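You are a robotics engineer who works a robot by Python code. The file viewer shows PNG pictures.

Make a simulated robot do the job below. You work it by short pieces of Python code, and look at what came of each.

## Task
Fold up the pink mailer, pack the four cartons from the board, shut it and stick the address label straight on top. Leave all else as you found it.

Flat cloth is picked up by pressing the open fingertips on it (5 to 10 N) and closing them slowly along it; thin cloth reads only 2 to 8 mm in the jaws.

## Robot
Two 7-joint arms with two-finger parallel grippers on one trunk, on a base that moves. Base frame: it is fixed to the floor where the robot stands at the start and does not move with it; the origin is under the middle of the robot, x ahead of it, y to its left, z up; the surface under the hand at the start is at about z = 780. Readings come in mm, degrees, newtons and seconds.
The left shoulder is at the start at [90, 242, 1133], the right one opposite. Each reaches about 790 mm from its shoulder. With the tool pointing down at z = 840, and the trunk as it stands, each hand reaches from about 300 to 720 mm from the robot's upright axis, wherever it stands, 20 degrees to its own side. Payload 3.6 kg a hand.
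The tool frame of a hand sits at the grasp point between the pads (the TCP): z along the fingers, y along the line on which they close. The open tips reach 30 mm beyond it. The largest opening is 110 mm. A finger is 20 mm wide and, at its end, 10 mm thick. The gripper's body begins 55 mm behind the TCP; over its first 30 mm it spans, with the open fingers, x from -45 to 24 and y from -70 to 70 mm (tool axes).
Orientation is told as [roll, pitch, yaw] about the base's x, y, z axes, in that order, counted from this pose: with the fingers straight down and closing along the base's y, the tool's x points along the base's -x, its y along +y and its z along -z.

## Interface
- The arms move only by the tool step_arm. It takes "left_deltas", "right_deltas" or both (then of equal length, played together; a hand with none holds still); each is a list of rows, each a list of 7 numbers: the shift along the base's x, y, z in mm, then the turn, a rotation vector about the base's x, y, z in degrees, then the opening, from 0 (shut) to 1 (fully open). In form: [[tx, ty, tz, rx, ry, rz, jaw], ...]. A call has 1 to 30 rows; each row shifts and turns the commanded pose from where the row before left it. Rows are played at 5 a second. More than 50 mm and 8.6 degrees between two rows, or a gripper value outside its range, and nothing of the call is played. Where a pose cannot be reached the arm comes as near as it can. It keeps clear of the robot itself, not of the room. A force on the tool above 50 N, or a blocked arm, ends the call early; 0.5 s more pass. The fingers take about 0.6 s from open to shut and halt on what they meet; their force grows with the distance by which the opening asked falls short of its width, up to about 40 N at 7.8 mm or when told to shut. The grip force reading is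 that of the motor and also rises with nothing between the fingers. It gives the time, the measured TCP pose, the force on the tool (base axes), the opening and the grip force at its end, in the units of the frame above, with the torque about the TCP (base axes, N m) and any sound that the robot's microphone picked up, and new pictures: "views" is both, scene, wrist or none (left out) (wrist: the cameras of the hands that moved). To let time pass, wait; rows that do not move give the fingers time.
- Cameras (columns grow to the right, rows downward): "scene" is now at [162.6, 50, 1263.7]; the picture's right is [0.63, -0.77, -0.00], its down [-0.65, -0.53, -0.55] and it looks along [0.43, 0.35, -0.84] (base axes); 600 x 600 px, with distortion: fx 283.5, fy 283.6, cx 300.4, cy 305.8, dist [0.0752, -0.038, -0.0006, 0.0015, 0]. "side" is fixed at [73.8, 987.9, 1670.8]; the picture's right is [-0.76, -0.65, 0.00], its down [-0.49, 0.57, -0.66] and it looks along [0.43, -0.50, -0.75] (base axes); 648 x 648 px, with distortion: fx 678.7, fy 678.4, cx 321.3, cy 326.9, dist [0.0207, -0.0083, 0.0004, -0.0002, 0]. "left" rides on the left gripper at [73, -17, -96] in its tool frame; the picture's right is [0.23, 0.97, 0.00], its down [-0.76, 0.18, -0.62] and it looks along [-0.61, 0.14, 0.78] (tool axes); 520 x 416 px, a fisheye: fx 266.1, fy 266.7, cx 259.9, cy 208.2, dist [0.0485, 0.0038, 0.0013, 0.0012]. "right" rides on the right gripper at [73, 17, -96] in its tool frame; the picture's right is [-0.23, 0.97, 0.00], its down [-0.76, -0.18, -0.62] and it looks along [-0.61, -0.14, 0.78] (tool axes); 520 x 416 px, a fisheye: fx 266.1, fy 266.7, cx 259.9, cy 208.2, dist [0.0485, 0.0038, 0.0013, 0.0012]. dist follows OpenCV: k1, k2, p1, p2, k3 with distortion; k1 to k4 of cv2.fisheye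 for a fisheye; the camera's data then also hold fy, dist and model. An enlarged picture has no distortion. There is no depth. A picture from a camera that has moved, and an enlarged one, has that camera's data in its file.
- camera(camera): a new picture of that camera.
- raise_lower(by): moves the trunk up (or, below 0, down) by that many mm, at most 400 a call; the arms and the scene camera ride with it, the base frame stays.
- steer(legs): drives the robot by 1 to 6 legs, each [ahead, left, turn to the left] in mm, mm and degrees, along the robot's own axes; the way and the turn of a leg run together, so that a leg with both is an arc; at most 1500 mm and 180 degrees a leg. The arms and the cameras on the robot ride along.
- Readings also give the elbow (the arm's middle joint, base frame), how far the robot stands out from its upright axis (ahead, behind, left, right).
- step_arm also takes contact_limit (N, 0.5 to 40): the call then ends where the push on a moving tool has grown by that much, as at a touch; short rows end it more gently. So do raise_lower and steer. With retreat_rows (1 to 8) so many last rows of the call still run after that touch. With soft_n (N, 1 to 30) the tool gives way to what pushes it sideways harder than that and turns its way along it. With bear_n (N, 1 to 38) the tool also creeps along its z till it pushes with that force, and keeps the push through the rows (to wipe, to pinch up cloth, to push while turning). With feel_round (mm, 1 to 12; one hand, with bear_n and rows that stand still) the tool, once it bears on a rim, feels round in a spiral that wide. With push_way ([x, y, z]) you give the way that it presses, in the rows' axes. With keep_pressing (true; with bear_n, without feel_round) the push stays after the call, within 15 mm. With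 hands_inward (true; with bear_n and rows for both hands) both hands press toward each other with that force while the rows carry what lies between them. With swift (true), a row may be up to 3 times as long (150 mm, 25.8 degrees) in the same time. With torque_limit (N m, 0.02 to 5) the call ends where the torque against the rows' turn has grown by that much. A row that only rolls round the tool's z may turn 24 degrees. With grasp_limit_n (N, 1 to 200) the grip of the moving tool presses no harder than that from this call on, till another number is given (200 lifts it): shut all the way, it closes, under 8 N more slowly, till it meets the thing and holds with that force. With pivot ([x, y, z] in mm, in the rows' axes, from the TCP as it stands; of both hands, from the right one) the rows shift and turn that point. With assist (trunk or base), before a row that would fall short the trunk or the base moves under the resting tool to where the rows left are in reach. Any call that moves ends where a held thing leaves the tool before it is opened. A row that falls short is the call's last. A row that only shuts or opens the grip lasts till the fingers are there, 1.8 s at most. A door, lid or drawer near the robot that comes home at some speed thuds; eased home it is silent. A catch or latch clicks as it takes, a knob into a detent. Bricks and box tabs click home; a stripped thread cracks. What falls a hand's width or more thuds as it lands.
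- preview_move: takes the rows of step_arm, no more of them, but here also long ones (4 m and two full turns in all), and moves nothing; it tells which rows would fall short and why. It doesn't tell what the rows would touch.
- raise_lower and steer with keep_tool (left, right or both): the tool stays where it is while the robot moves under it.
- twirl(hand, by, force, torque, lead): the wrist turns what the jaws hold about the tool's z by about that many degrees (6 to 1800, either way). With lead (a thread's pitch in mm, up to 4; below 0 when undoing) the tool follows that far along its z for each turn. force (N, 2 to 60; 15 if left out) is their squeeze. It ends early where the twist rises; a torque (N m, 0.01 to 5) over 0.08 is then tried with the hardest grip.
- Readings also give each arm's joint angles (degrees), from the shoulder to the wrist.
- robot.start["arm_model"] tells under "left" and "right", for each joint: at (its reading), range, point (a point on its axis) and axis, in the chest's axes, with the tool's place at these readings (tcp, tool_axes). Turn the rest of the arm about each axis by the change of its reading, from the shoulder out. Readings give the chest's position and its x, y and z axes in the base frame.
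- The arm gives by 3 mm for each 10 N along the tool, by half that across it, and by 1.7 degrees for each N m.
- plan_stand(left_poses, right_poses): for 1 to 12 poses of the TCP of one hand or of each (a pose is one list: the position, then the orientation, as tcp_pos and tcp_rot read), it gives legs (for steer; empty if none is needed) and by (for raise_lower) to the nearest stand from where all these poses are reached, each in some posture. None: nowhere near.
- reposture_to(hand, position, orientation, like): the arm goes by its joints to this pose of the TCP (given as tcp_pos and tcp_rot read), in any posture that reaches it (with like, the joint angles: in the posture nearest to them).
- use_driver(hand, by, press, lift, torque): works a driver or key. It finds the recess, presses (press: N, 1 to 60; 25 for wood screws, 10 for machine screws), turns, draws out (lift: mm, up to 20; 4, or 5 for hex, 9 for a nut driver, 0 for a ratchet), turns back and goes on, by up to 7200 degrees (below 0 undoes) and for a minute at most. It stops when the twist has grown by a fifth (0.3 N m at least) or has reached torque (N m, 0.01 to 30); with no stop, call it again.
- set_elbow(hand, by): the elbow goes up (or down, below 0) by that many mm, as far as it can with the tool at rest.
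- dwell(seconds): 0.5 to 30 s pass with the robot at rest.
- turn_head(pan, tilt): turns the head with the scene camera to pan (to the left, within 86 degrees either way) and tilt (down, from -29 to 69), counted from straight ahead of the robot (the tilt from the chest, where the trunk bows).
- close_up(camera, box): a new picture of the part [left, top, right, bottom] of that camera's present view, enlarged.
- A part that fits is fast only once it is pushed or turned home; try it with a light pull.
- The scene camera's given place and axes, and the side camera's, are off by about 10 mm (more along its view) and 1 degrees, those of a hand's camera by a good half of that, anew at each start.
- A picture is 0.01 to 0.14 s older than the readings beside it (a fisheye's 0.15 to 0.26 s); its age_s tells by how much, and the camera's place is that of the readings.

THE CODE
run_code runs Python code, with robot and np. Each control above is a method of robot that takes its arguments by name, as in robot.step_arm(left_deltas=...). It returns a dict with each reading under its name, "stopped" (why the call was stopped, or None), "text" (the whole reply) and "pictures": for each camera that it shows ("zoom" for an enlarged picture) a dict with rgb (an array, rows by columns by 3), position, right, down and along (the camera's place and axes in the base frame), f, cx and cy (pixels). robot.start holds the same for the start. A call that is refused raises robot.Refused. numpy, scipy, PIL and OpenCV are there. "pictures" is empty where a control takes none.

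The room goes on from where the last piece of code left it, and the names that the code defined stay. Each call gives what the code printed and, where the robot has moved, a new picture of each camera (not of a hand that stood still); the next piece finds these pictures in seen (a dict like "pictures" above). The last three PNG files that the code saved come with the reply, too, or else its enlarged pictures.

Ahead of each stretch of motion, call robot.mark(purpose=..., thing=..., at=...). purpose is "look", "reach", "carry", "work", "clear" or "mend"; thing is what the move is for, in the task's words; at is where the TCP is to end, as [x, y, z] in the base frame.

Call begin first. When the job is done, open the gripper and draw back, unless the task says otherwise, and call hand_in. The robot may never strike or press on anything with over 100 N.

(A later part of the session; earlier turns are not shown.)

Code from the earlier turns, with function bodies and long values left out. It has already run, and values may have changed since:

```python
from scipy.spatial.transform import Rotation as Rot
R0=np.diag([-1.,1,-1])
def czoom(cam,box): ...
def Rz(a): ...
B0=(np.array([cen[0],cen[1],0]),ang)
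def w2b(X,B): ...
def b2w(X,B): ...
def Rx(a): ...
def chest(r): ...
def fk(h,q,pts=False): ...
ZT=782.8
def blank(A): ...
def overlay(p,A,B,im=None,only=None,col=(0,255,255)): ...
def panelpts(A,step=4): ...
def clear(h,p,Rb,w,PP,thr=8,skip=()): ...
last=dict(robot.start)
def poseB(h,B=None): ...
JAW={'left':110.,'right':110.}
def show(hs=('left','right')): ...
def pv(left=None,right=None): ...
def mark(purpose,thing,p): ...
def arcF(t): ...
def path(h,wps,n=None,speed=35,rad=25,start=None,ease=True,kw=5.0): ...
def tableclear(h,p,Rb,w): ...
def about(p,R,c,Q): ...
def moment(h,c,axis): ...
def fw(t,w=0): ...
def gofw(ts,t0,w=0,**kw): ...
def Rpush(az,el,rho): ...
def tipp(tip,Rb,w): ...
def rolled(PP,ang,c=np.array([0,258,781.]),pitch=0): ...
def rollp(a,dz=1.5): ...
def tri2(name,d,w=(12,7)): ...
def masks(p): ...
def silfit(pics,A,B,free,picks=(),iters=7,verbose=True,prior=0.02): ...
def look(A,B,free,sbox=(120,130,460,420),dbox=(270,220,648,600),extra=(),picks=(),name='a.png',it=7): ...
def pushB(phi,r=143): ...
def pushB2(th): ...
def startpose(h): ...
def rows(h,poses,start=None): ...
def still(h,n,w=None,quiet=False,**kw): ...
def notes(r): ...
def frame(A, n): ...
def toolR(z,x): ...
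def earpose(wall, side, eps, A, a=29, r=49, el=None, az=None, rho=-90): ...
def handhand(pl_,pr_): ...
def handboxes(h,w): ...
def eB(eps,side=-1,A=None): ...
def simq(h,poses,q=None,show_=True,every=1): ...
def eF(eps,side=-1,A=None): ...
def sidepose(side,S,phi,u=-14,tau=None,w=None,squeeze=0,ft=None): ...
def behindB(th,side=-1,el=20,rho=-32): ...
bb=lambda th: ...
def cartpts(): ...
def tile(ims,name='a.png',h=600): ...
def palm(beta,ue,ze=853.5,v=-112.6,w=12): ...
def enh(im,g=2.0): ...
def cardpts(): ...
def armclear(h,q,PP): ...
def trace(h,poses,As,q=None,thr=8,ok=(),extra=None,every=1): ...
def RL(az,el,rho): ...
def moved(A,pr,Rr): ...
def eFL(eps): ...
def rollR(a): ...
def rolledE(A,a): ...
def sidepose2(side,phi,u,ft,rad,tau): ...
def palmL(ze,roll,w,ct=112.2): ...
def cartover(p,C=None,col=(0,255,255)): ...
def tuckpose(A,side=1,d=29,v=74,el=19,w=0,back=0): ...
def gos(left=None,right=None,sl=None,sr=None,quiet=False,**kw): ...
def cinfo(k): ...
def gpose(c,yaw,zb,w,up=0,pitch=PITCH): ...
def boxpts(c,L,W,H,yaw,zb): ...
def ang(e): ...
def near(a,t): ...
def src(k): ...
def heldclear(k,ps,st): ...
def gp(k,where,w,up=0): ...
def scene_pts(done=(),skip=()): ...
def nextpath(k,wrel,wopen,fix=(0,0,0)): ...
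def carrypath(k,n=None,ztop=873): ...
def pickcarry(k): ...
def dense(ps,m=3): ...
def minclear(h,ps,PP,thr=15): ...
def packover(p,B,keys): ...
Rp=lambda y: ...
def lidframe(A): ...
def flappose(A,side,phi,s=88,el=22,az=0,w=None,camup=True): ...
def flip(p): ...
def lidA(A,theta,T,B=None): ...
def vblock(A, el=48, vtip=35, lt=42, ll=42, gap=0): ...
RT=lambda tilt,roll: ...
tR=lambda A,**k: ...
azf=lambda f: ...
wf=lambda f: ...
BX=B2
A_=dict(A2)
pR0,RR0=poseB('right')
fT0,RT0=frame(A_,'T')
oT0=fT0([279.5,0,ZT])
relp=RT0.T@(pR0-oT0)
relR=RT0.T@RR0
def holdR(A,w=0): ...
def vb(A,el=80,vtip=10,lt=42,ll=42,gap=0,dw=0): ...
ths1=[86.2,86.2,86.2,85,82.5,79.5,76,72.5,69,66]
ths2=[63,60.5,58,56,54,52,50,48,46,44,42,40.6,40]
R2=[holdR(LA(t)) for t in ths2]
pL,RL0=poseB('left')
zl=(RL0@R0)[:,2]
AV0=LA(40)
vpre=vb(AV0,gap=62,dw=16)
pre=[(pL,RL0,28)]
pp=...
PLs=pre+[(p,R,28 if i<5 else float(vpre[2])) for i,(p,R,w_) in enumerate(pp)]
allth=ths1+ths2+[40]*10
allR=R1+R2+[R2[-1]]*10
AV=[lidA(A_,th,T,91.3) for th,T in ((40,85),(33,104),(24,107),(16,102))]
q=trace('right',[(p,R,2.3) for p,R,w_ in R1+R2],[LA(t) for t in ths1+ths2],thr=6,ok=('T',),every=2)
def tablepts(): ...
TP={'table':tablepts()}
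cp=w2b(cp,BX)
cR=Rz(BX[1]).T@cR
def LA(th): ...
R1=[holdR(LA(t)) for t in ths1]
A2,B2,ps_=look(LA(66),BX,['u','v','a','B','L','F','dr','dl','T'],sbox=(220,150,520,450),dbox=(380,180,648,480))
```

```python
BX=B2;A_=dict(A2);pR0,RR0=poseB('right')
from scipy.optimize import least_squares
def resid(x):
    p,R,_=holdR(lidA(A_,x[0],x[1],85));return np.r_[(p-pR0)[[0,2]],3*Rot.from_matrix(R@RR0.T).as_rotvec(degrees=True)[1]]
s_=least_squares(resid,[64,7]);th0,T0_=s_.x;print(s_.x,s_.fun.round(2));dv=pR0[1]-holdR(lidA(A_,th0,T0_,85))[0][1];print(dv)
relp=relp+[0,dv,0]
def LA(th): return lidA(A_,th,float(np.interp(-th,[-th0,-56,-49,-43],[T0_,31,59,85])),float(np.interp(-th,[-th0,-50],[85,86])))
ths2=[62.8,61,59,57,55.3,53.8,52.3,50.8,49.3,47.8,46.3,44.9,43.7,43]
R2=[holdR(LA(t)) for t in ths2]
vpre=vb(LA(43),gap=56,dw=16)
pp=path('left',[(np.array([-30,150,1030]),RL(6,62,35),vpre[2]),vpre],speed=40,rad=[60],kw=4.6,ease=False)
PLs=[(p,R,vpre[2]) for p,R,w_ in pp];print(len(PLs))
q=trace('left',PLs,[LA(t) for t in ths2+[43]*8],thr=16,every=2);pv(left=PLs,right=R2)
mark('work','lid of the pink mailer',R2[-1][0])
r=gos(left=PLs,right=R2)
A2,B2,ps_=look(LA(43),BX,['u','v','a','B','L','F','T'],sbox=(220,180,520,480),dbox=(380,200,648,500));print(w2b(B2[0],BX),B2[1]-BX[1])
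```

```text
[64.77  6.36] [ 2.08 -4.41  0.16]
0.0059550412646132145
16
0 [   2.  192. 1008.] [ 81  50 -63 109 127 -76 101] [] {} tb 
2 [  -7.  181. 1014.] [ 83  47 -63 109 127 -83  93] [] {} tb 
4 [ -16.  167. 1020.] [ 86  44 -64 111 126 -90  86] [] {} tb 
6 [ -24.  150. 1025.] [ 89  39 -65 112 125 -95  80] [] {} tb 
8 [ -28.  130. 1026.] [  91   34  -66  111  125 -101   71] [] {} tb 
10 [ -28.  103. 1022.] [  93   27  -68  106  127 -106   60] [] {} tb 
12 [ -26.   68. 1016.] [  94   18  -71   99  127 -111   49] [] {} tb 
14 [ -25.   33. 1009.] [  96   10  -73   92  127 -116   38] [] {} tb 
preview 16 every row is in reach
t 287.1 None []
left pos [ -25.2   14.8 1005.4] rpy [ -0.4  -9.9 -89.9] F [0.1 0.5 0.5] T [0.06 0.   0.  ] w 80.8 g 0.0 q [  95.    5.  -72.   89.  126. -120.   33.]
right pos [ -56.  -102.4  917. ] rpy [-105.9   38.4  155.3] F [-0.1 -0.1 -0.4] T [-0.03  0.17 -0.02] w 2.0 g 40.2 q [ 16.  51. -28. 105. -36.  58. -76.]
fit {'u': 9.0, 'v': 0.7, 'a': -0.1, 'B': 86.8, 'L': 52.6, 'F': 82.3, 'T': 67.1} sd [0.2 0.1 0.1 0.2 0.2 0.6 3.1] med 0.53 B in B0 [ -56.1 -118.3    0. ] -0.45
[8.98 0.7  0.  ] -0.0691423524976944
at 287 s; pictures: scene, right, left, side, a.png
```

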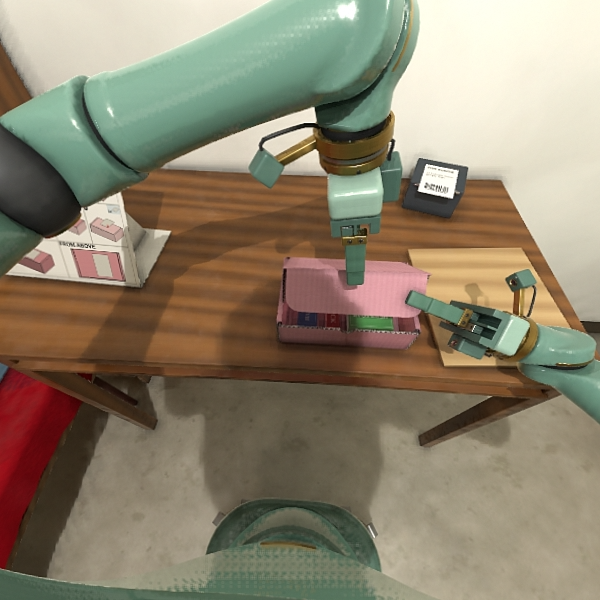

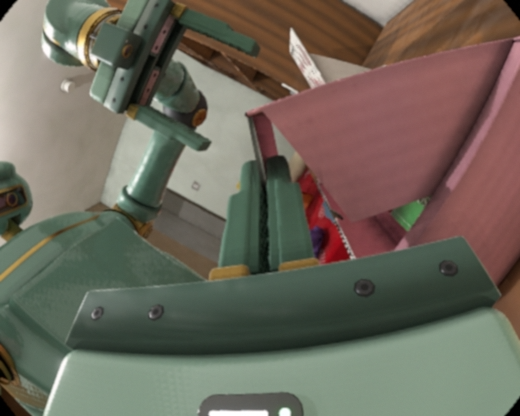

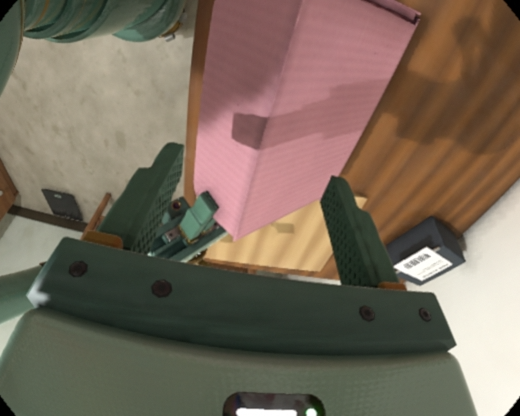

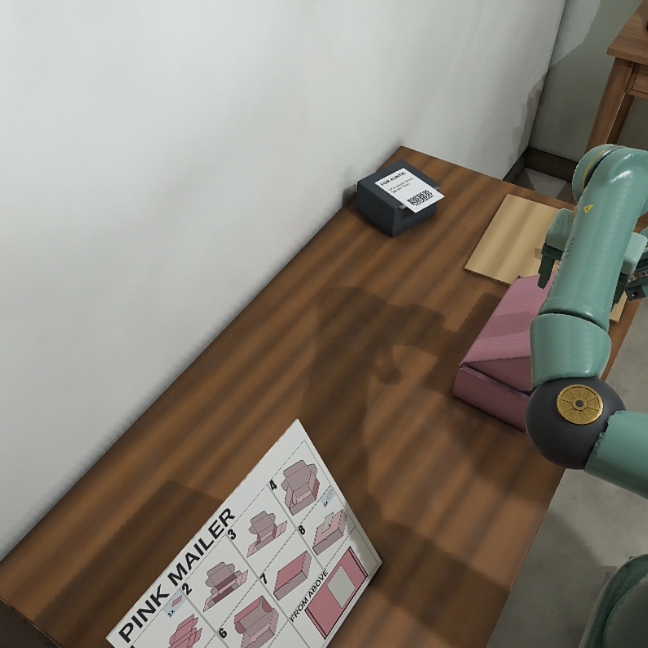

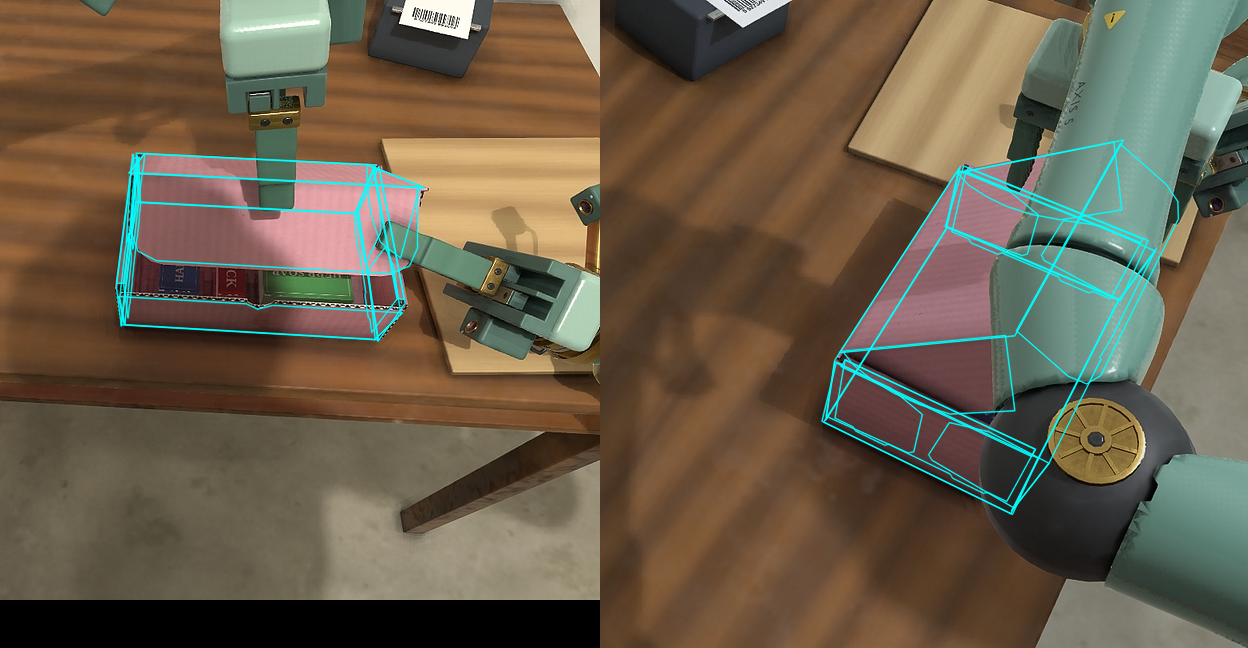

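```python
A3=dict(A2);A3.update(T=82,F=87)
pl_=czoom('left',(150,0,450,300));pr_=czoom('right',(220,20,520,320));ps1=czoom('scene',(260,230,450,380));ps2=czoom('side',(430,260,600,440))
A3,B3=silfit([ps1,ps2,pl_,pr_],A3,B2,['u','v','a','B','L','F','T'])
print(w2b(B3[0],BX),B3[1]-BX[1])
tile([overlay(p,A3,B3) for p in (pl_,pr_)],'a.png');tile([overlay(p,A3,B3) for p in (ps1,ps2)],'b.png')
BXo=BX;BX=B3;pR,RR=poseB('right');p,R,_=holdR(A3);print(pR.round(1),p.round(1),Rot.from_matrix(R@RR.T).as_rotvec(degrees=True).round(1));BX=BXo
```

```text
fit {'u': 0.3, 'v': 0.3, 'a': 0.1, 'B': 87.3, 'L': 52.2, 'F': 83.9, 'T': 76.3} sd [0.2 0.1 0.1 0.2 0.2 0.3 0.2] med 0.7 B in B0 [ -55.8 -117.9    0. ] -0.38
[9.28 1.05 0.  ] -0.0020369643964457396
[ -65.3 -103.5  917. ] [ -64.  -101.3  916. ] [0.3 6.1 0.1]
at 287 s; pictures: a.png, b.png
```

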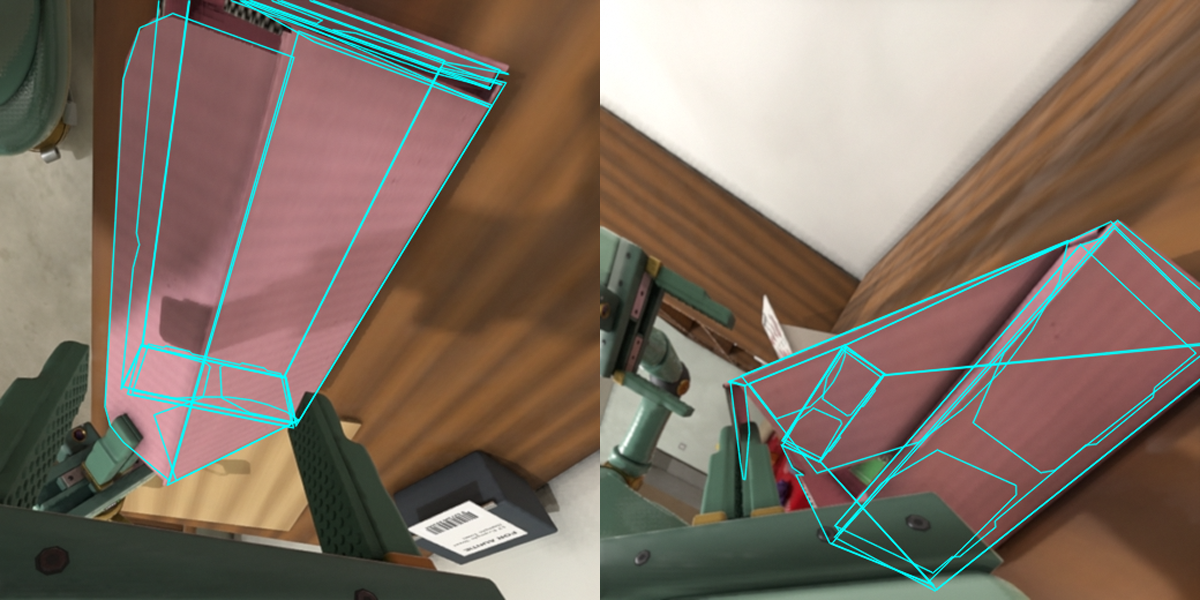

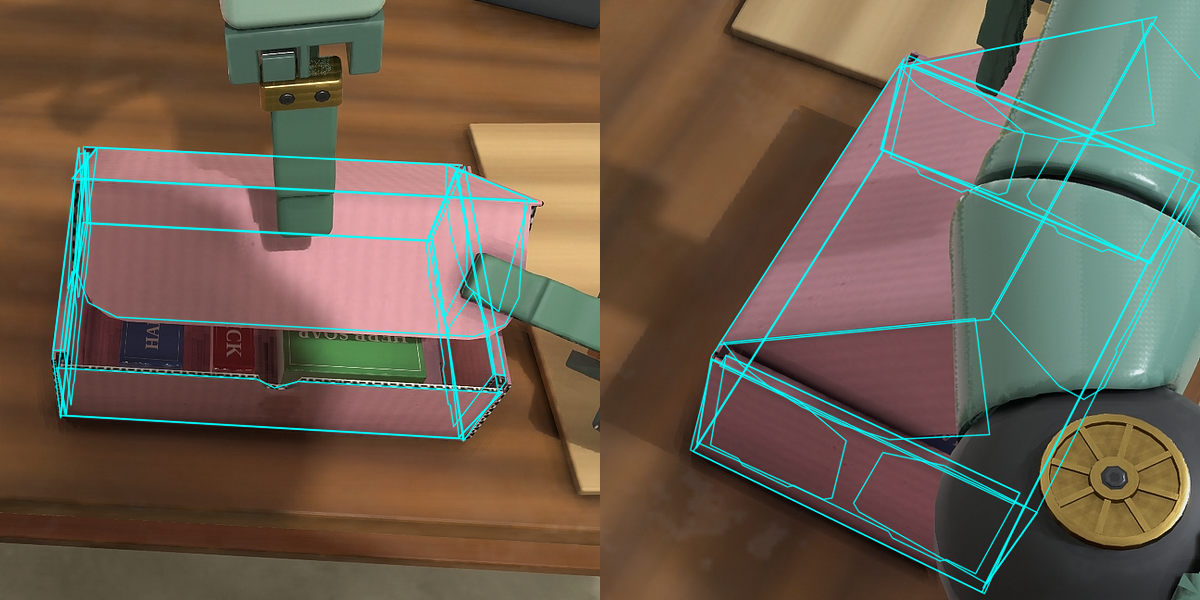

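```python
BX=B3;A_=dict(A3);A_.update(T=80,F=87);th=180-A_['B']-A_['L'];print(th)
pR0,RR0=poseB('right');fT0,RT0=frame(A_,'T');relp=RT0.T@(pR0-fT0([279.5,0,ZT]));relR=RT0.T@RR0
AVa=lidA(A_,th+0.3,66);v0=vb(AVa,vtip=-15,lt=42,ll=44);print(v0[0].round(1),v0[2])
pL=path('left',[(v0[0]+[0,2,26],v0[1],v0[2]),v0],n=5,rad=[12]);wv=80.5 if abs(v0[2]-80.5)<3.1 else float(v0[2]);pL=[(p,R,wv) for p,R,w_ in pL]
print(wv,clear('left',*pL[-1],panelpts(AVa),thr=6),clear('left',*pL[-1],panelpts(A_),thr=12),handhand(pL[-1],(pR0,RR0,3)))
def RR_(az,el,rho): return Rz(-az)@Rx(90-el)@Rz(rho)
Rbk=RR_(-8,45,180);tipB=np.array([71.7+1.9+25*np.cos(np.radians(86))+10.5+1.5,-34,803]);bk=tipp(tipB,Rbk,0)
print((Rbk@R0).round(2),clear('right',*bk,panelpts(A_),thr=15),tableclear('right',*bk),handhand(pL[-1],bk))
r1=[holdR(lidA(A_,th,74)),holdR(lidA(A_,th,68)),holdR(lidA(A_,th,67),14)];zr=(r1[-1][1]@R0)[:,2]
r2=path('right',[(r1[-1][0]-52*zr,r1[-1][1],14),tipp((45,-150,868),RR_(0,22,170),0),tipp((102,-120,838),RR_(-6,40,180),0),tipp(tipB+[13,0,0],Rbk,0),bk],speed=38,rad=[18,40,30,10],kw=4.6,start=r1[-1])
r2=[(p,R,14 if i<4 else 0) for i,(p,R,w_) in enumerate(r2)];print(len(r2))
print(minclear('right',r2[1:],panelpts(AVa),thr=12))
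q=trace('right',r1+r2,[AVa]*30,thr=2,ok=('T',),extra=TP,every=2);pv(right=r1+r2)
print(min(handhand(pL[-1],p) for p in r2[::2]))
```

```text
40.516919079265556
[-27.3  -9.8 951.3] 74.20329271536932
74.20329271536932 [('L', 'tip+', 2.8), ('T', 'tip-', 3.2)] [('L', 'tip+', 3.2)] (47.2, 'tip-', 'tip-')
[[ 0.99  0.1  -0.1 ]
 [ 0.14 -0.7   0.7 ]
 [-0.   -0.71 -0.71]] [('base', 'tip+', 14.8), ('B', 'rail', -0.7), ('B', 'body', 12.0), ('B', 'back', 14.0), ('B', 'tip+', 5.3), ('B', 'fin+', 5.8), ('B', 'brk+', 6.6), ('B', 'tip-', 3.8), ('B', 'fin-', 3.7), ('B', 'brk-', 7.2), ('L', 'rail', 1.7), ('L', 'body', 13.1), ('L', 'back', 6.2), ('L', 'fin+', 8.4), ('L', 'brk+', 6.5), ('L', 'fin-', 5.5), ('L', 'brk-', 7.3), ('eBr', 'rail', -0.4), ('eBr', 'body', 14.6), ('eBr', 'brk+', 10.9), ('dr', 'rail', 1.8), ('dr', 'body', 13.2), ('dr', 'back', 6.4), ('dr', 'brk+', 9.9), ('Sr', 'rail', 1.3), ('Sr', 'body', 10.0), ('Sr', 'back', 12.0), ('Sr', 'brk+', 12.6), ('Mr', 'rail', 4.4), ('Mr', 'body', 10.9), ('Mr', 'back', 12.8), ('Mr', 'brk+', 14.4), ('Ir', 'rail', 4.5), ('Ir', 'body', 14.0), ('Ir', 'brk+', 14.5)] (np.float64(15.7), 'tip+') (60.7, 'tip+', 'rail')
17
{('B', 'tip-'): 3.8, ('Sr', 'tip-'): 7.1, ('Mr', 'tip-'): 10.0, ('eBr', 'tip-'): 7.5, ('Sr', 'tip+'): 10.3, ('B', 'tip+'): 5.3, ('L', 'tip-'): 11.7, ('eBr', 'tip+'): 11.2, ('B', 'rail'): -0.7, ('L', 'rail'): 1.7, ('eBr', 'rail'): -0.4, ('dr', 'rail'): 1.8, ('Sr', 'rail'): 1.3, ('B', 'fin+'): 5.8, ('B', 'brk+'): 6.6, ('B', 'fin-'): 3.7, ('B', 'brk-'): 7.2, ('L', 'back'): 6.1, ('L', 'brk+'): 6.5, ('L', 'fin-'): 5.5, ('L', 'brk-'): 7.3, ('dr', 'back'): 6.2, ('Mr', 'rail'): 4.4, ('Ir', 'rail'): 4.5, ('B', 'body'): 12.0, ('L', 'fin+'): 8.4, ('eBr', 'brk+'): 10.9, ('dr', 'brk+'): 9.9, ('Sr', 'body'): 10.0, ('Mr', 'body'): 10.9}
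0 [ -68. -103.  921.] [ 15  54 -28 108 -34  54 -69] [('T', 'tip-', -2.9), ('T', 'fin-', -3.7)] {} tb 
2 [ -70. -103.  925.] [ 15  56 -29 111 -31  49 -61] [] {} tb 
4 [ -81. -139.  920.] [ 10  60 -25 109 -29  56 -67] [] {} tb 
6 [ -64. -157.  911.] [ 16  63 -29 104 -32  59 -58] [] {} tb 
8 [ -27. -164.  900.] [ 33  63 -40  96 -43  63 -39] [] {} tb 
10 [  12. -171.  889.] [ 50  58 -51  84 -57  74 -24] [] {} tb 
12 [  46. -171.  878.] [ 63  51 -60  71 -70  87 -19] [] {} tb 
14 [  91. -149.  862.] [ 74  40 -69  56 -82  92 -27] [] {} tb 
16 [ 104. -103.  842.] [ 76  32 -72  53 -87  89 -24] [] {} tb 
18 [103. -61. 826.] [ 76  27 -74  54 -89  84 -19] [] {} tb 
preview 20 every row is in reach
(60.7, 'tip+', 'rail')
at 287 s; pictures: scene, side
```

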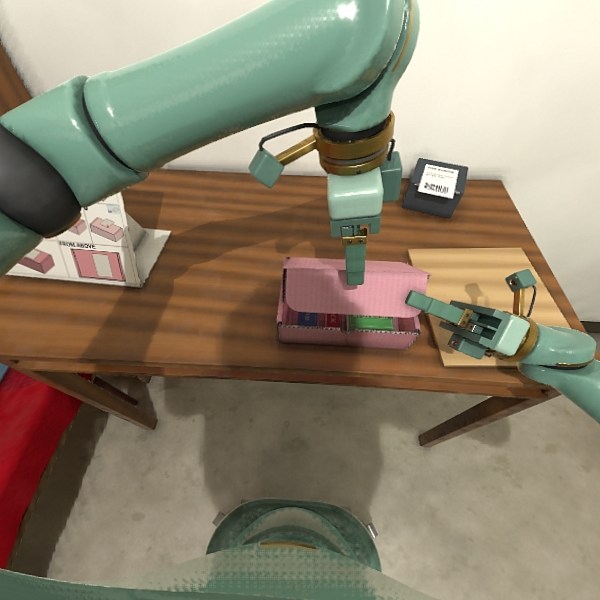

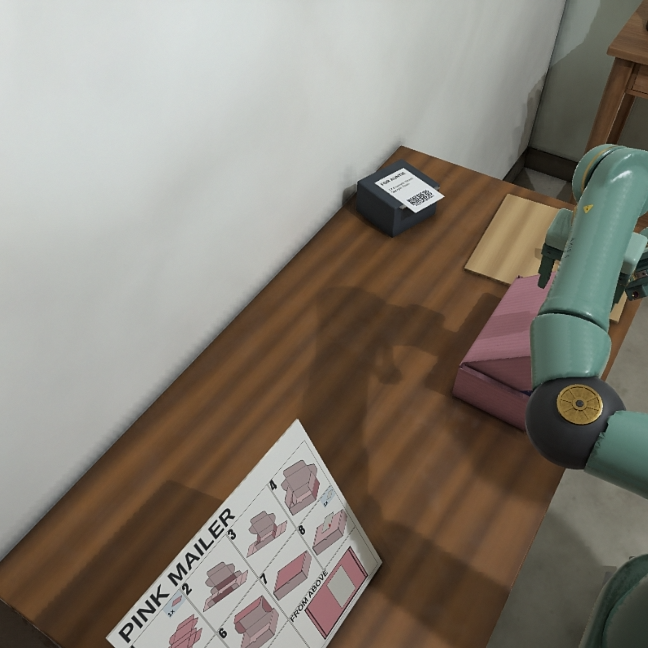

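```python
for az,el,rho in ((-16,50,180),(-20,52,180),(-14,55,170),(-18,50,165)):
    Rbk=RR_(az,el,rho);bk=tipp(tipB,Rbk,0);print(az,el,rho,[c for c in clear('right',*bk,panelpts(A_),thr=12) if c[1][:3] not in('tip',)],[c for c in clear('right',*bk,panelpts(A_),thr=6) if c[1][:3]=='tip'],handhand(pL[-1],bk))
    trace('right',[bk],[AVa],thr=-9,extra=TP,q=[76,27,-74,54,-89,84,-19])
```

```text
-16 50 180 [('B', 'rail', 9.7), ('B', 'fin+', 7.9), ('B', 'fin-', 4.1), ('L', 'rail', 10.0), ('L', 'fin-', 7.7), ('eBr', 'rail', 10.4), ('dr', 'rail', 10.7), ('Sr', 'rail', 11.9)] [('B', 'tip+', 5.5), ('B', 'tip-', 3.3)] (58.4, 'tip+', 'rail')
0 [ 93. -53. 826.] [ 79  25 -79  53 -92  89 -24] [] {} tb 
-20 52 180 [('B', 'fin+', 8.8), ('B', 'fin-', 4.2), ('L', 'fin-', 8.4)] [('B', 'tip+', 5.8), ('B', 'tip-', 3.3)] (57.5, 'tip+', 'rail')
0 [ 94. -51. 827.] [ 81  23 -81  50 -93  92 -28] [] {} tb 
-14 55 170 [('B', 'rail', 3.6), ('B', 'fin+', 6.4), ('B', 'brk+', 10.8), ('B', 'fin-', 5.6), ('L', 'rail', 7.1), ('L', 'back', 11.6), ('L', 'fin+', 9.6), ('L', 'brk+', 10.8), ('L', 'fin-', 7.8), ('eBr', 'rail', 6.2), ('dr', 'rail', 7.2), ('dr', 'back', 11.6), ('Sr', 'rail', 3.5), ('Mr', 'rail', 7.5), ('Ir', 'rail', 8.2)] [('B', 'tip+', 5.3), ('B', 'tip-', 4.7)] (56.8, 'fin+', 'body')
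0 [ 92. -51. 828.] [ 81  27 -80  59 -96  86  -5] [] {} tb 
-18 50 165 [('B', 'rail', 5.7), ('B', 'fin+', 7.8), ('B', 'fin-', 7.7), ('L', 'rail', 8.4), ('L', 'fin-', 11.4), ('eBr', 'rail', 6.7), ('dr', 'rail', 9.0), ('Sr', 'rail', 7.0), ('Mr', 'rail', 10.9), ('Ir', 'rail', 11.3)] [('B', 'tip+', 5.3), ('B', 'tip-', 5.1)] (67.9, 'fin+', 'body')
0 [ 93. -52. 826.] [ 80  24 -79  51 -92  91 -12] [] {} tb
at 287 s; pictures: none, as the robot has not moved
```

```python
Rbk=RR_(-20,52,178)
mark('reach','lid of the pink mailer',pL[-1][0])
r=gos(left=pL);print(pL[-1][0].round(1))
assert np.linalg.norm(last['left_ft_force'])<5
r2=path('right',[(r1[-1][0]-52*zr,r1[-1][1],14),tipp((50,-156,866),RR_(-4,24,170),0),tipp((116,-122,838),RR_(-14,44,178),0),tipp(tipB+[24,0,0],Rbk,0)],speed=38,rad=[18,40,30],kw=4.6,start=r1[-1])
r2=[(p,R,14 if i<4 else 0) for i,(p,R,w_) in enumerate(r2)]
print(minclear('right',r2[2:],panelpts(AVa),thr=20))
mark('reach','back wall of the pink mailer',r2[-1][0])
r=gos(right=r1+r2);show(['left'])
pl_=czoom('left',(130,0,430,300));ps1=czoom('scene',(260,230,450,380));ps2=czoom('side',(430,260,600,440))
A3,B3=silfit([ps1,ps2,pl_],AVa,BX,['u','v','a','B','L','T']);print(w2b(B3[0],BX),B3[1]-BX[1])
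tile([overlay(p,A3,B3) for p in (pl_,ps1,ps2)],'a.png')
```

```text
t 288.5 None []
left pos [-24.9 -11.2 952.6] rpy [ -9.  -10.  -88.5] F [-0.1  0.  -0.3] T [-0.02 -0.01 -0.01] w 74.0 g 0.0 q [  89.   -1.  -73.   76.  125. -119.   25.]
[-27.3  -9.8 951.3]
{('B', 'tip-'): 18.4, ('Sr', 'tip-'): 17.1, ('Mr', 'tip-'): 19.0, ('eBr', 'tip-'): 18.8}
t 292.9 None []
right pos [118.4 -49.6 824.8] rpy [ -38.1   -1.1 -161.2] F [ 0.8 -0.4 -1. ] T [-0.01  0.02  0.  ] w 0.0 g 30.7 q [ 83.  15. -80.  32. -96.  99. -38.]
left pos [-23.8  -9.8 952.5] rpy [ -9.1 -10.  -88.5] F [-1.3  0.5  2.9] T [ 0.03  0.07 -0.02] w 74.0 g 0.9 q [  89.   -1.  -73.   76.  125. -119.   26.]
fit {'u': 0.3, 'v': -0.1, 'a': -0.6, 'B': 87.6, 'L': 50.4, 'T': 63.6} sd [0.2 0.1 0.1 0.2 0.2 0.3] med 0.82 B in B0 [ -55.5 -118.     0. ] -1.02
[ 0.28 -0.08  0.  ] -0.6420775146540532
at 293 s; pictures: scene, right, left, side, a.png
```

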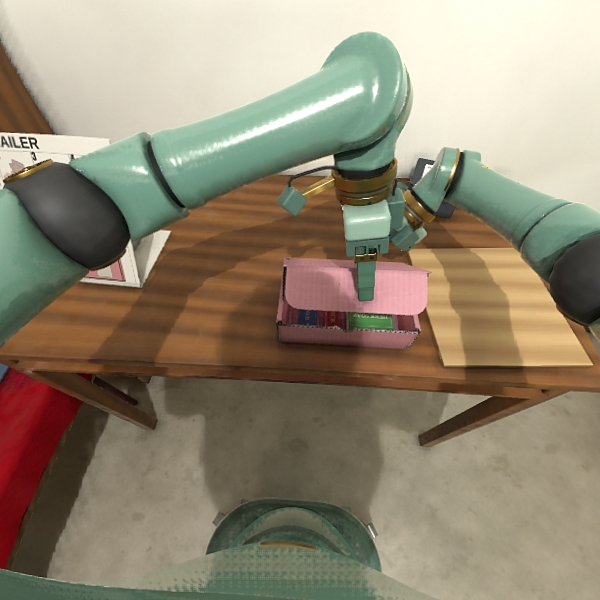

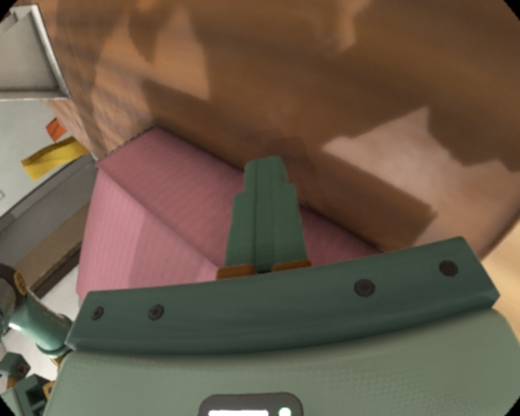

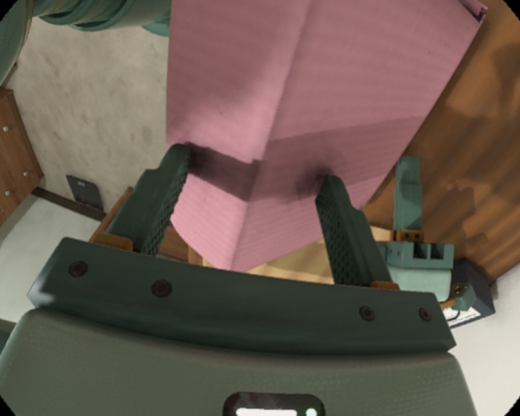

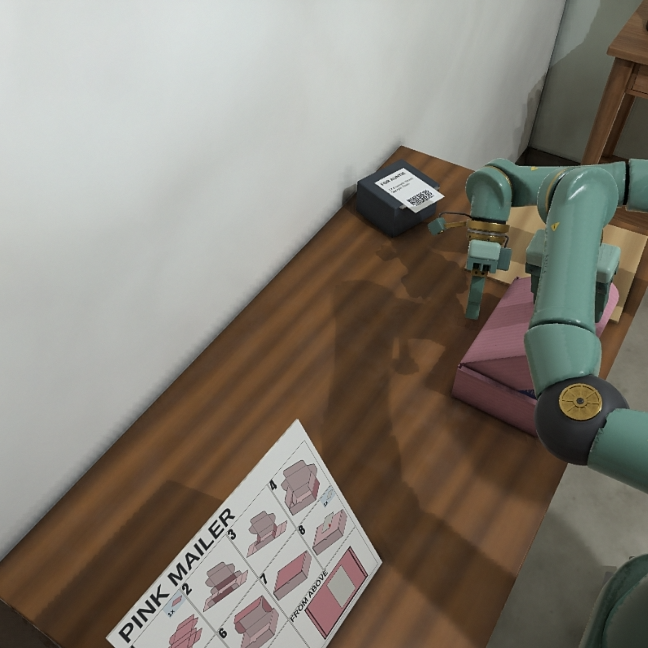

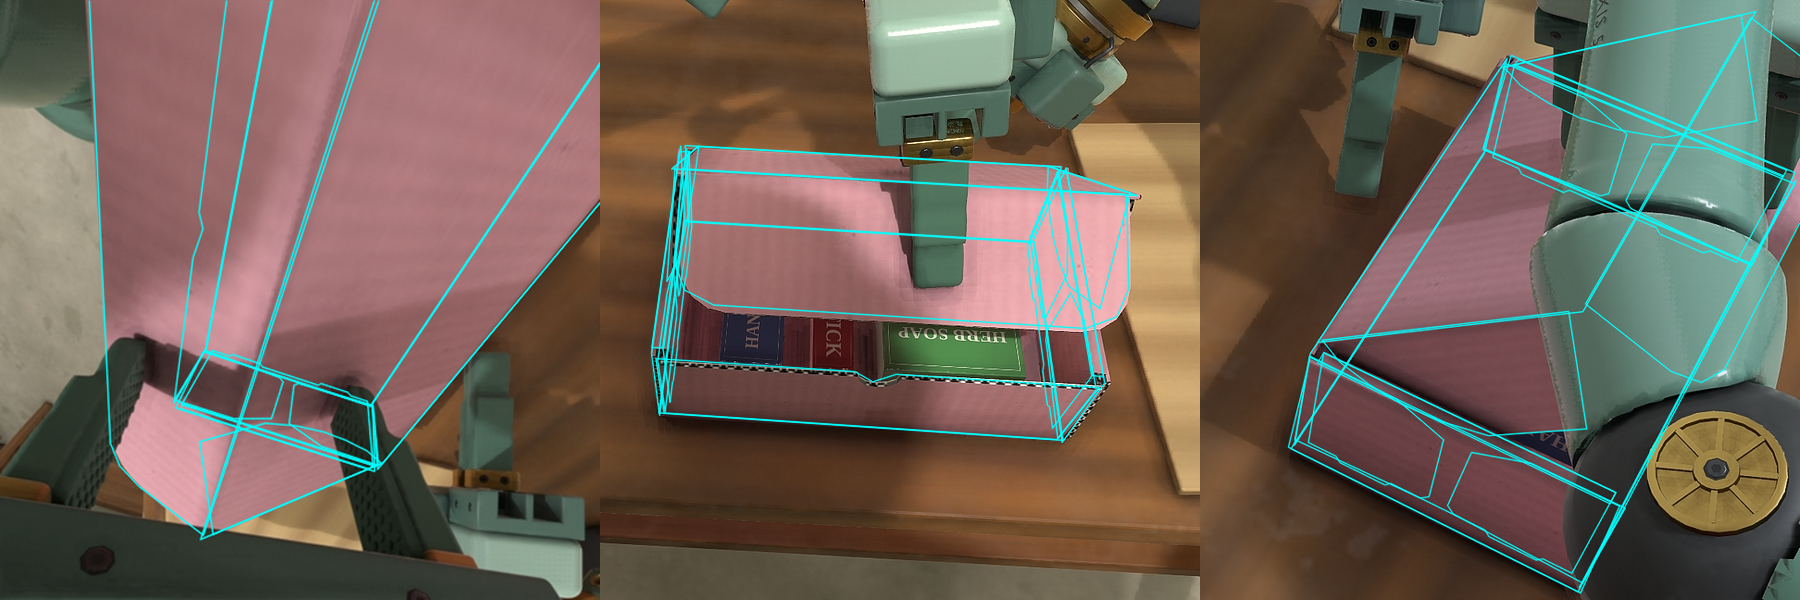

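```python
BX=B3;A_=dict(A3);A_.update(F=87)
seqV=[(41.5,71,87.3,44),(40,79,87,42),(38.3,86,86.6,40.5),(36,93,86.3,39),(33.5,98.5,86,38),(30.5,103,86,37.5),(28.5,103,86,37.5)]
AVs=[lidA(A_,th,T,B) for th,T,B,lt in seqV]
PV=[vb(A,vtip=-15,lt=s[3],ll=45) for A,s in zip(AVs,seqV)]
print([round(p[2],1) for p in PV]);print([blank(A)['T'][3].round(1)[[0,2]] for A in AVs],blank(A_)['F'][2])
pL0,RL0=poseB('left');pR0,RR0=poseB('right');bk=tipp(tipB+[-1.5,0,0],Rbk,0)
PRk=[(pR0+(bk[0]-pR0)*t,Rbk,0) for t in (0.45,0.8,1)]
PLk=[(pL0,RL0,JAW['left'])]*3+PV
q=trace('left',PV,AVs,thr=8,ok=('T','L'),every=2);print(min(handhand(p,bk) for p in PV));pv(left=PLk,right=PRk)
```

```text
[np.float64(74.7), np.float64(69.6), np.float64(65.2), np.float64(60.7), np.float64(57.3), np.float64(54.6), np.float64(54.6)]
[array([-83. , 912.3]), array([-79.1, 901. ]), array([-74.6, 890.9]), array([-69.6, 880.3]), array([-65. , 871.2]), array([-61.2, 862.1]), array([-61.5, 857.3])] [-74.36 112.4  850.33]
0 [-27. -10. 950.] [  89    0  -73   79  123 -117   26] [] {} tb 
2 [-30. -10. 941.] [  88    2  -76   87  113 -113   28] [] {} tb 
4 [-34. -10. 930.] [  87    4  -78   94  103 -110   31] [] {} tb 
6 [-40. -10. 920.] [  87    5  -82   99   95 -109   34] [] {} tb 
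(55.9, 'tip+', 'rail')
preview 10 every row is in reach
at 293 s; pictures: scene, side
```

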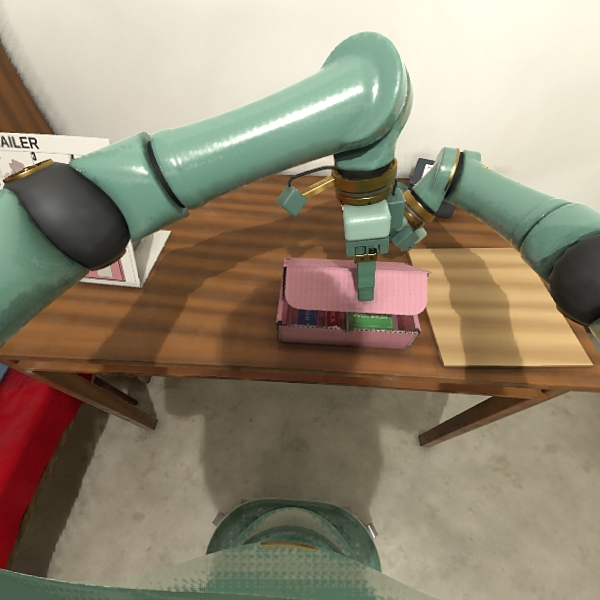

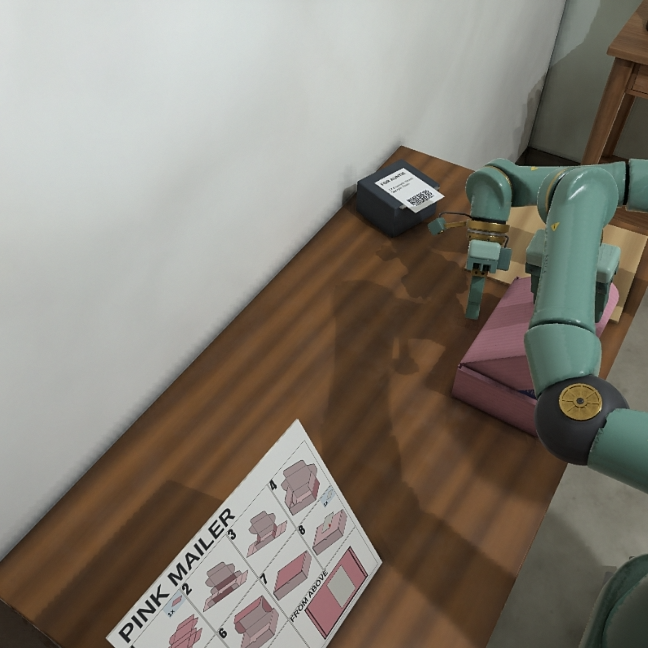

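```python
ws=[JAW['left'],69.8,65.4,61.2,58.0,54.8,54.8]
PV=[(p,R,w) for (p,R,_),w in zip(PV,ws)];PLk=[(pL0,RL0,JAW['left'])]*3+PV
mark('work','tuck flap of the pink mailer',PV[-1][0])
r=gos(left=PLk,right=PRk);print(PV[-1][0].round(1))
pl_=czoom('left',(110,0,410,300));ps1=czoom('scene',(260,230,450,380));ps2=czoom('side',(430,260,600,440))
A3,B3=silfit([ps1,ps2,pl_],AVs[-1],BX,['u','v','a','B','L','T','F']);print(w2b(B3[0],BX),B3[1]-BX[1])
tile([overlay(p,A3,B3) for p in (pl_,ps1,ps2)],'a.png');tile([p['rgb'] for p in (pl_,ps1,ps2)],'b.png')
```

```text
t 295.4 None []
left pos [-43.1  -9.2 921.8] rpy [ 17.1  -9.5 -92.8] F [-5.  -0.7  2.9] T [-0.02  0.2   0.01] w 55.2 g 1.3 q [  83.    4.  -79.  100.   94. -113.   35.]
right pos [ 91.6 -52.7 827. ] rpy [ -38.1   -1.  -161.6] F [ 3.1 -0.9 -0.7] T [-0.04 -0.11 -0.04] w 0.0 g 30.0 q [ 80.  24. -78.  52. -96.  92. -25.]
[-39.9  -9.8 919.8]
fit {'u': 1.9, 'v': -0.6, 'a': -0.1, 'B': 87.5, 'L': 64.5, 'T': 95.9, 'F': 86.6} sd [0.1 0.2 0.1 0.2 0.3 1.2 0.2] med 0.75 B in B0 [ -53.6 -118.6    0. ] -1.14
[ 1.87 -0.61  0.  ] -0.11964759451613549
at 295 s; pictures: scene, right, left, side, a.png, b.png
```

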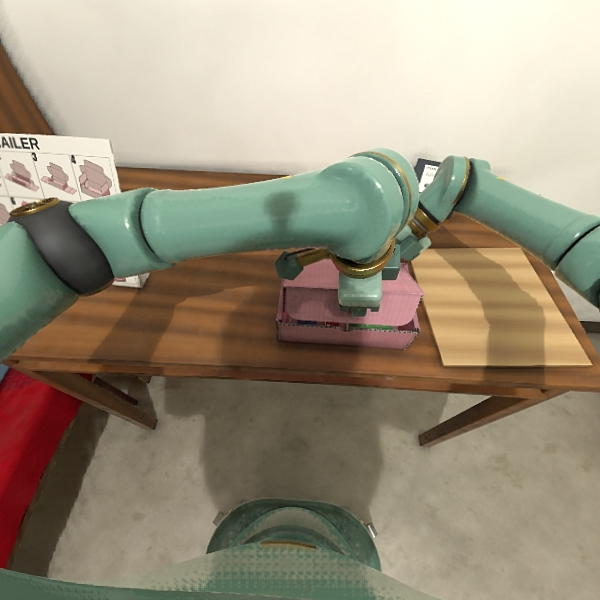

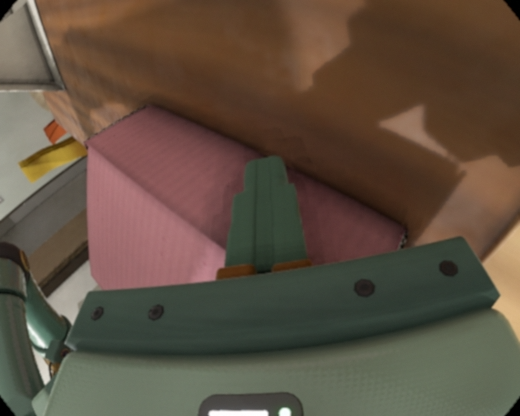

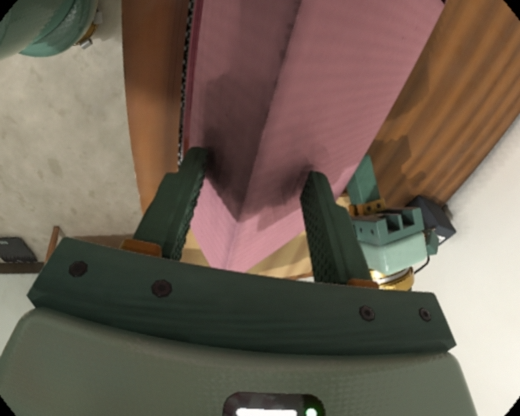

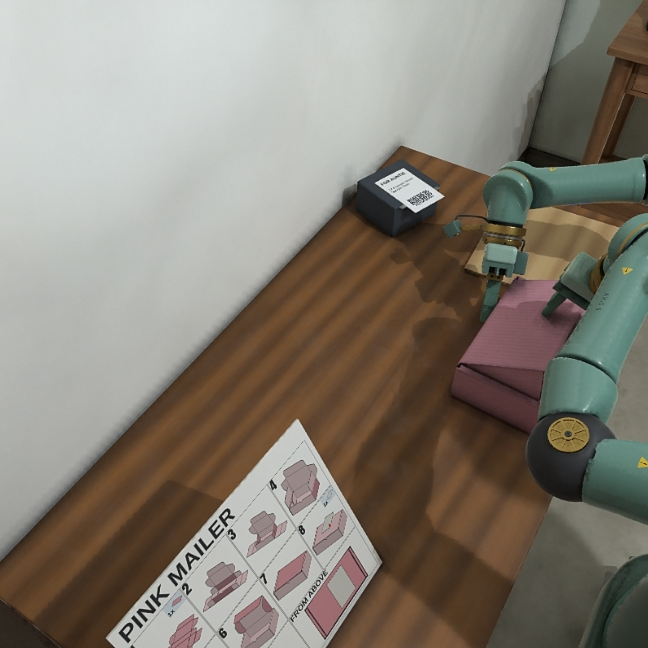

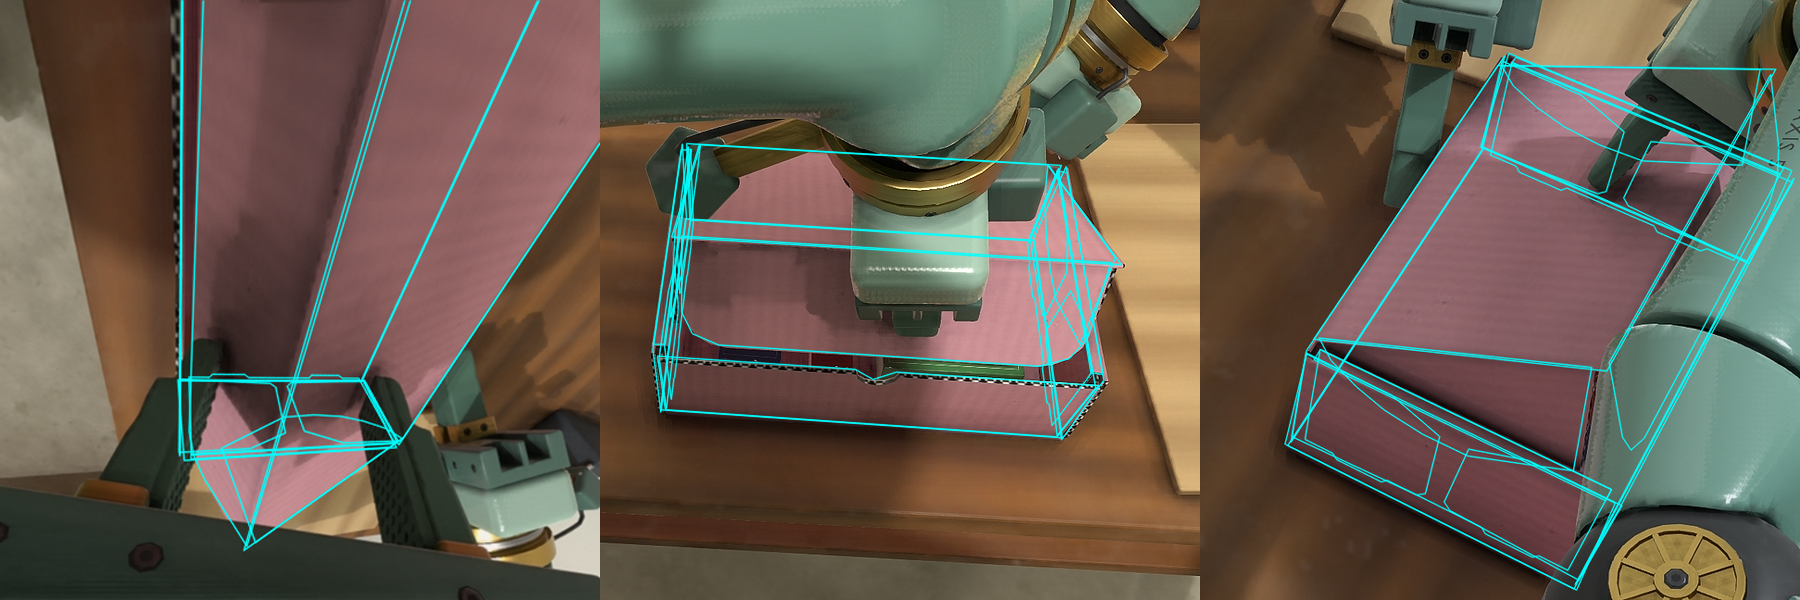

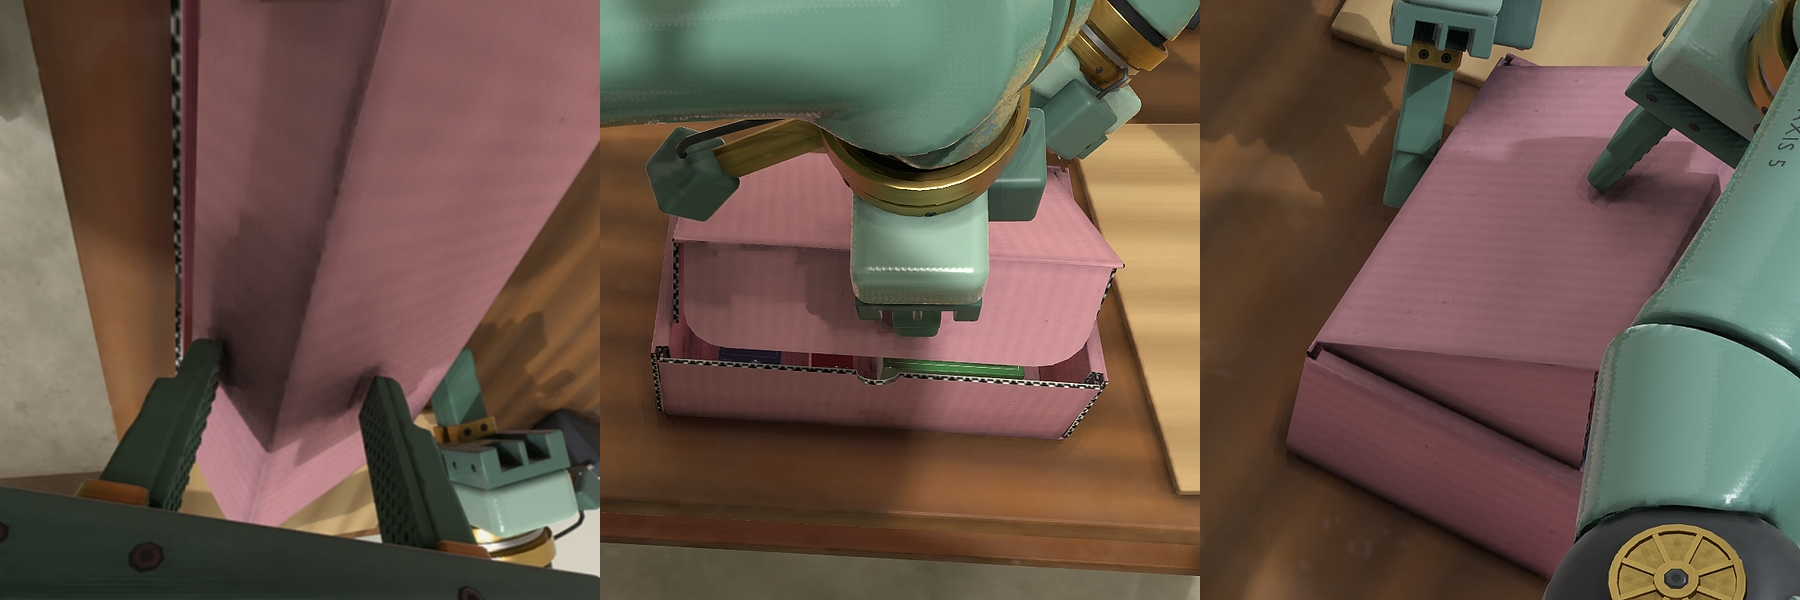

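```python
BXo=BX;cmdL=(w2b(b2w(PV[-1][0],BXo),B3),Rz(BXo[1]-B3[1])@PV[-1][1]);BX=B3;A_=dict(A3);A_.update(F=87.5)
seqV=[(27,102.5),(24.5,102.5),(22,102),(20,101)]
AVs=[lidA(A_,th,T,87) for th,T in seqV]
PV2=[vb(A,vtip=-15,lt=37.5,ll=45) for A in AVs];PV2=[(p+[1.0,0,0],R,54.8) for p,R,w in PV2]
for p,A in zip(PV2,AVs): print(p[0].round(1),blank(A)['T'][3].round(1)[[0,2]],[c for c in clear('left',*p,panelpts(A),thr=12) if c[0]=='F'])
print(cmdL[0].round(1))
mark('work','tuck flap of the pink mailer',PV2[-1][0])
r=gos(left=PV2,sl=cmdL);show(['right'])
pl_=czoom('left',(110,0,410,300));ps1=czoom('scene',(260,230,450,380));ps2=czoom('side',(430,260,600,440))
tile([p['rgb'] for p in (pl_,ps1,ps2)],'b.png')
```

```text
[-41.9  -9.8 916.9] [-63.3 853.9] []
[-44.7  -9.8 911.7] [-63.3 847.8] []
[-47.3  -9.8 906.4] [-63.5 841.9] []
[-49.2  -9.8 902.3] [-64.2 837.2] [('F', 'tip-', 9.2)]
[-41.8  -9.3 919.8]
t 296.6 None []
left pos [-53.4 -10.2 902.4] rpy [ 24.6  -8.9 -94.1] F [-4.   0.5  1.5] T [0.06 0.18 0.03] w 54.8 g 1.0 q [  81.    4.  -83.  105.   84. -113.   39.]
right pos [ 90.  -51.9 827. ] rpy [ -38.1   -1.  -161.5] F [ 2.7 -0.9  0.2] T [ 0.02 -0.07 -0.06] w 0.0 g 30.5 q [ 80.  24. -78.  52. -96.  93. -25.]
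at 297 s; pictures: scene, left, side, b.png
```

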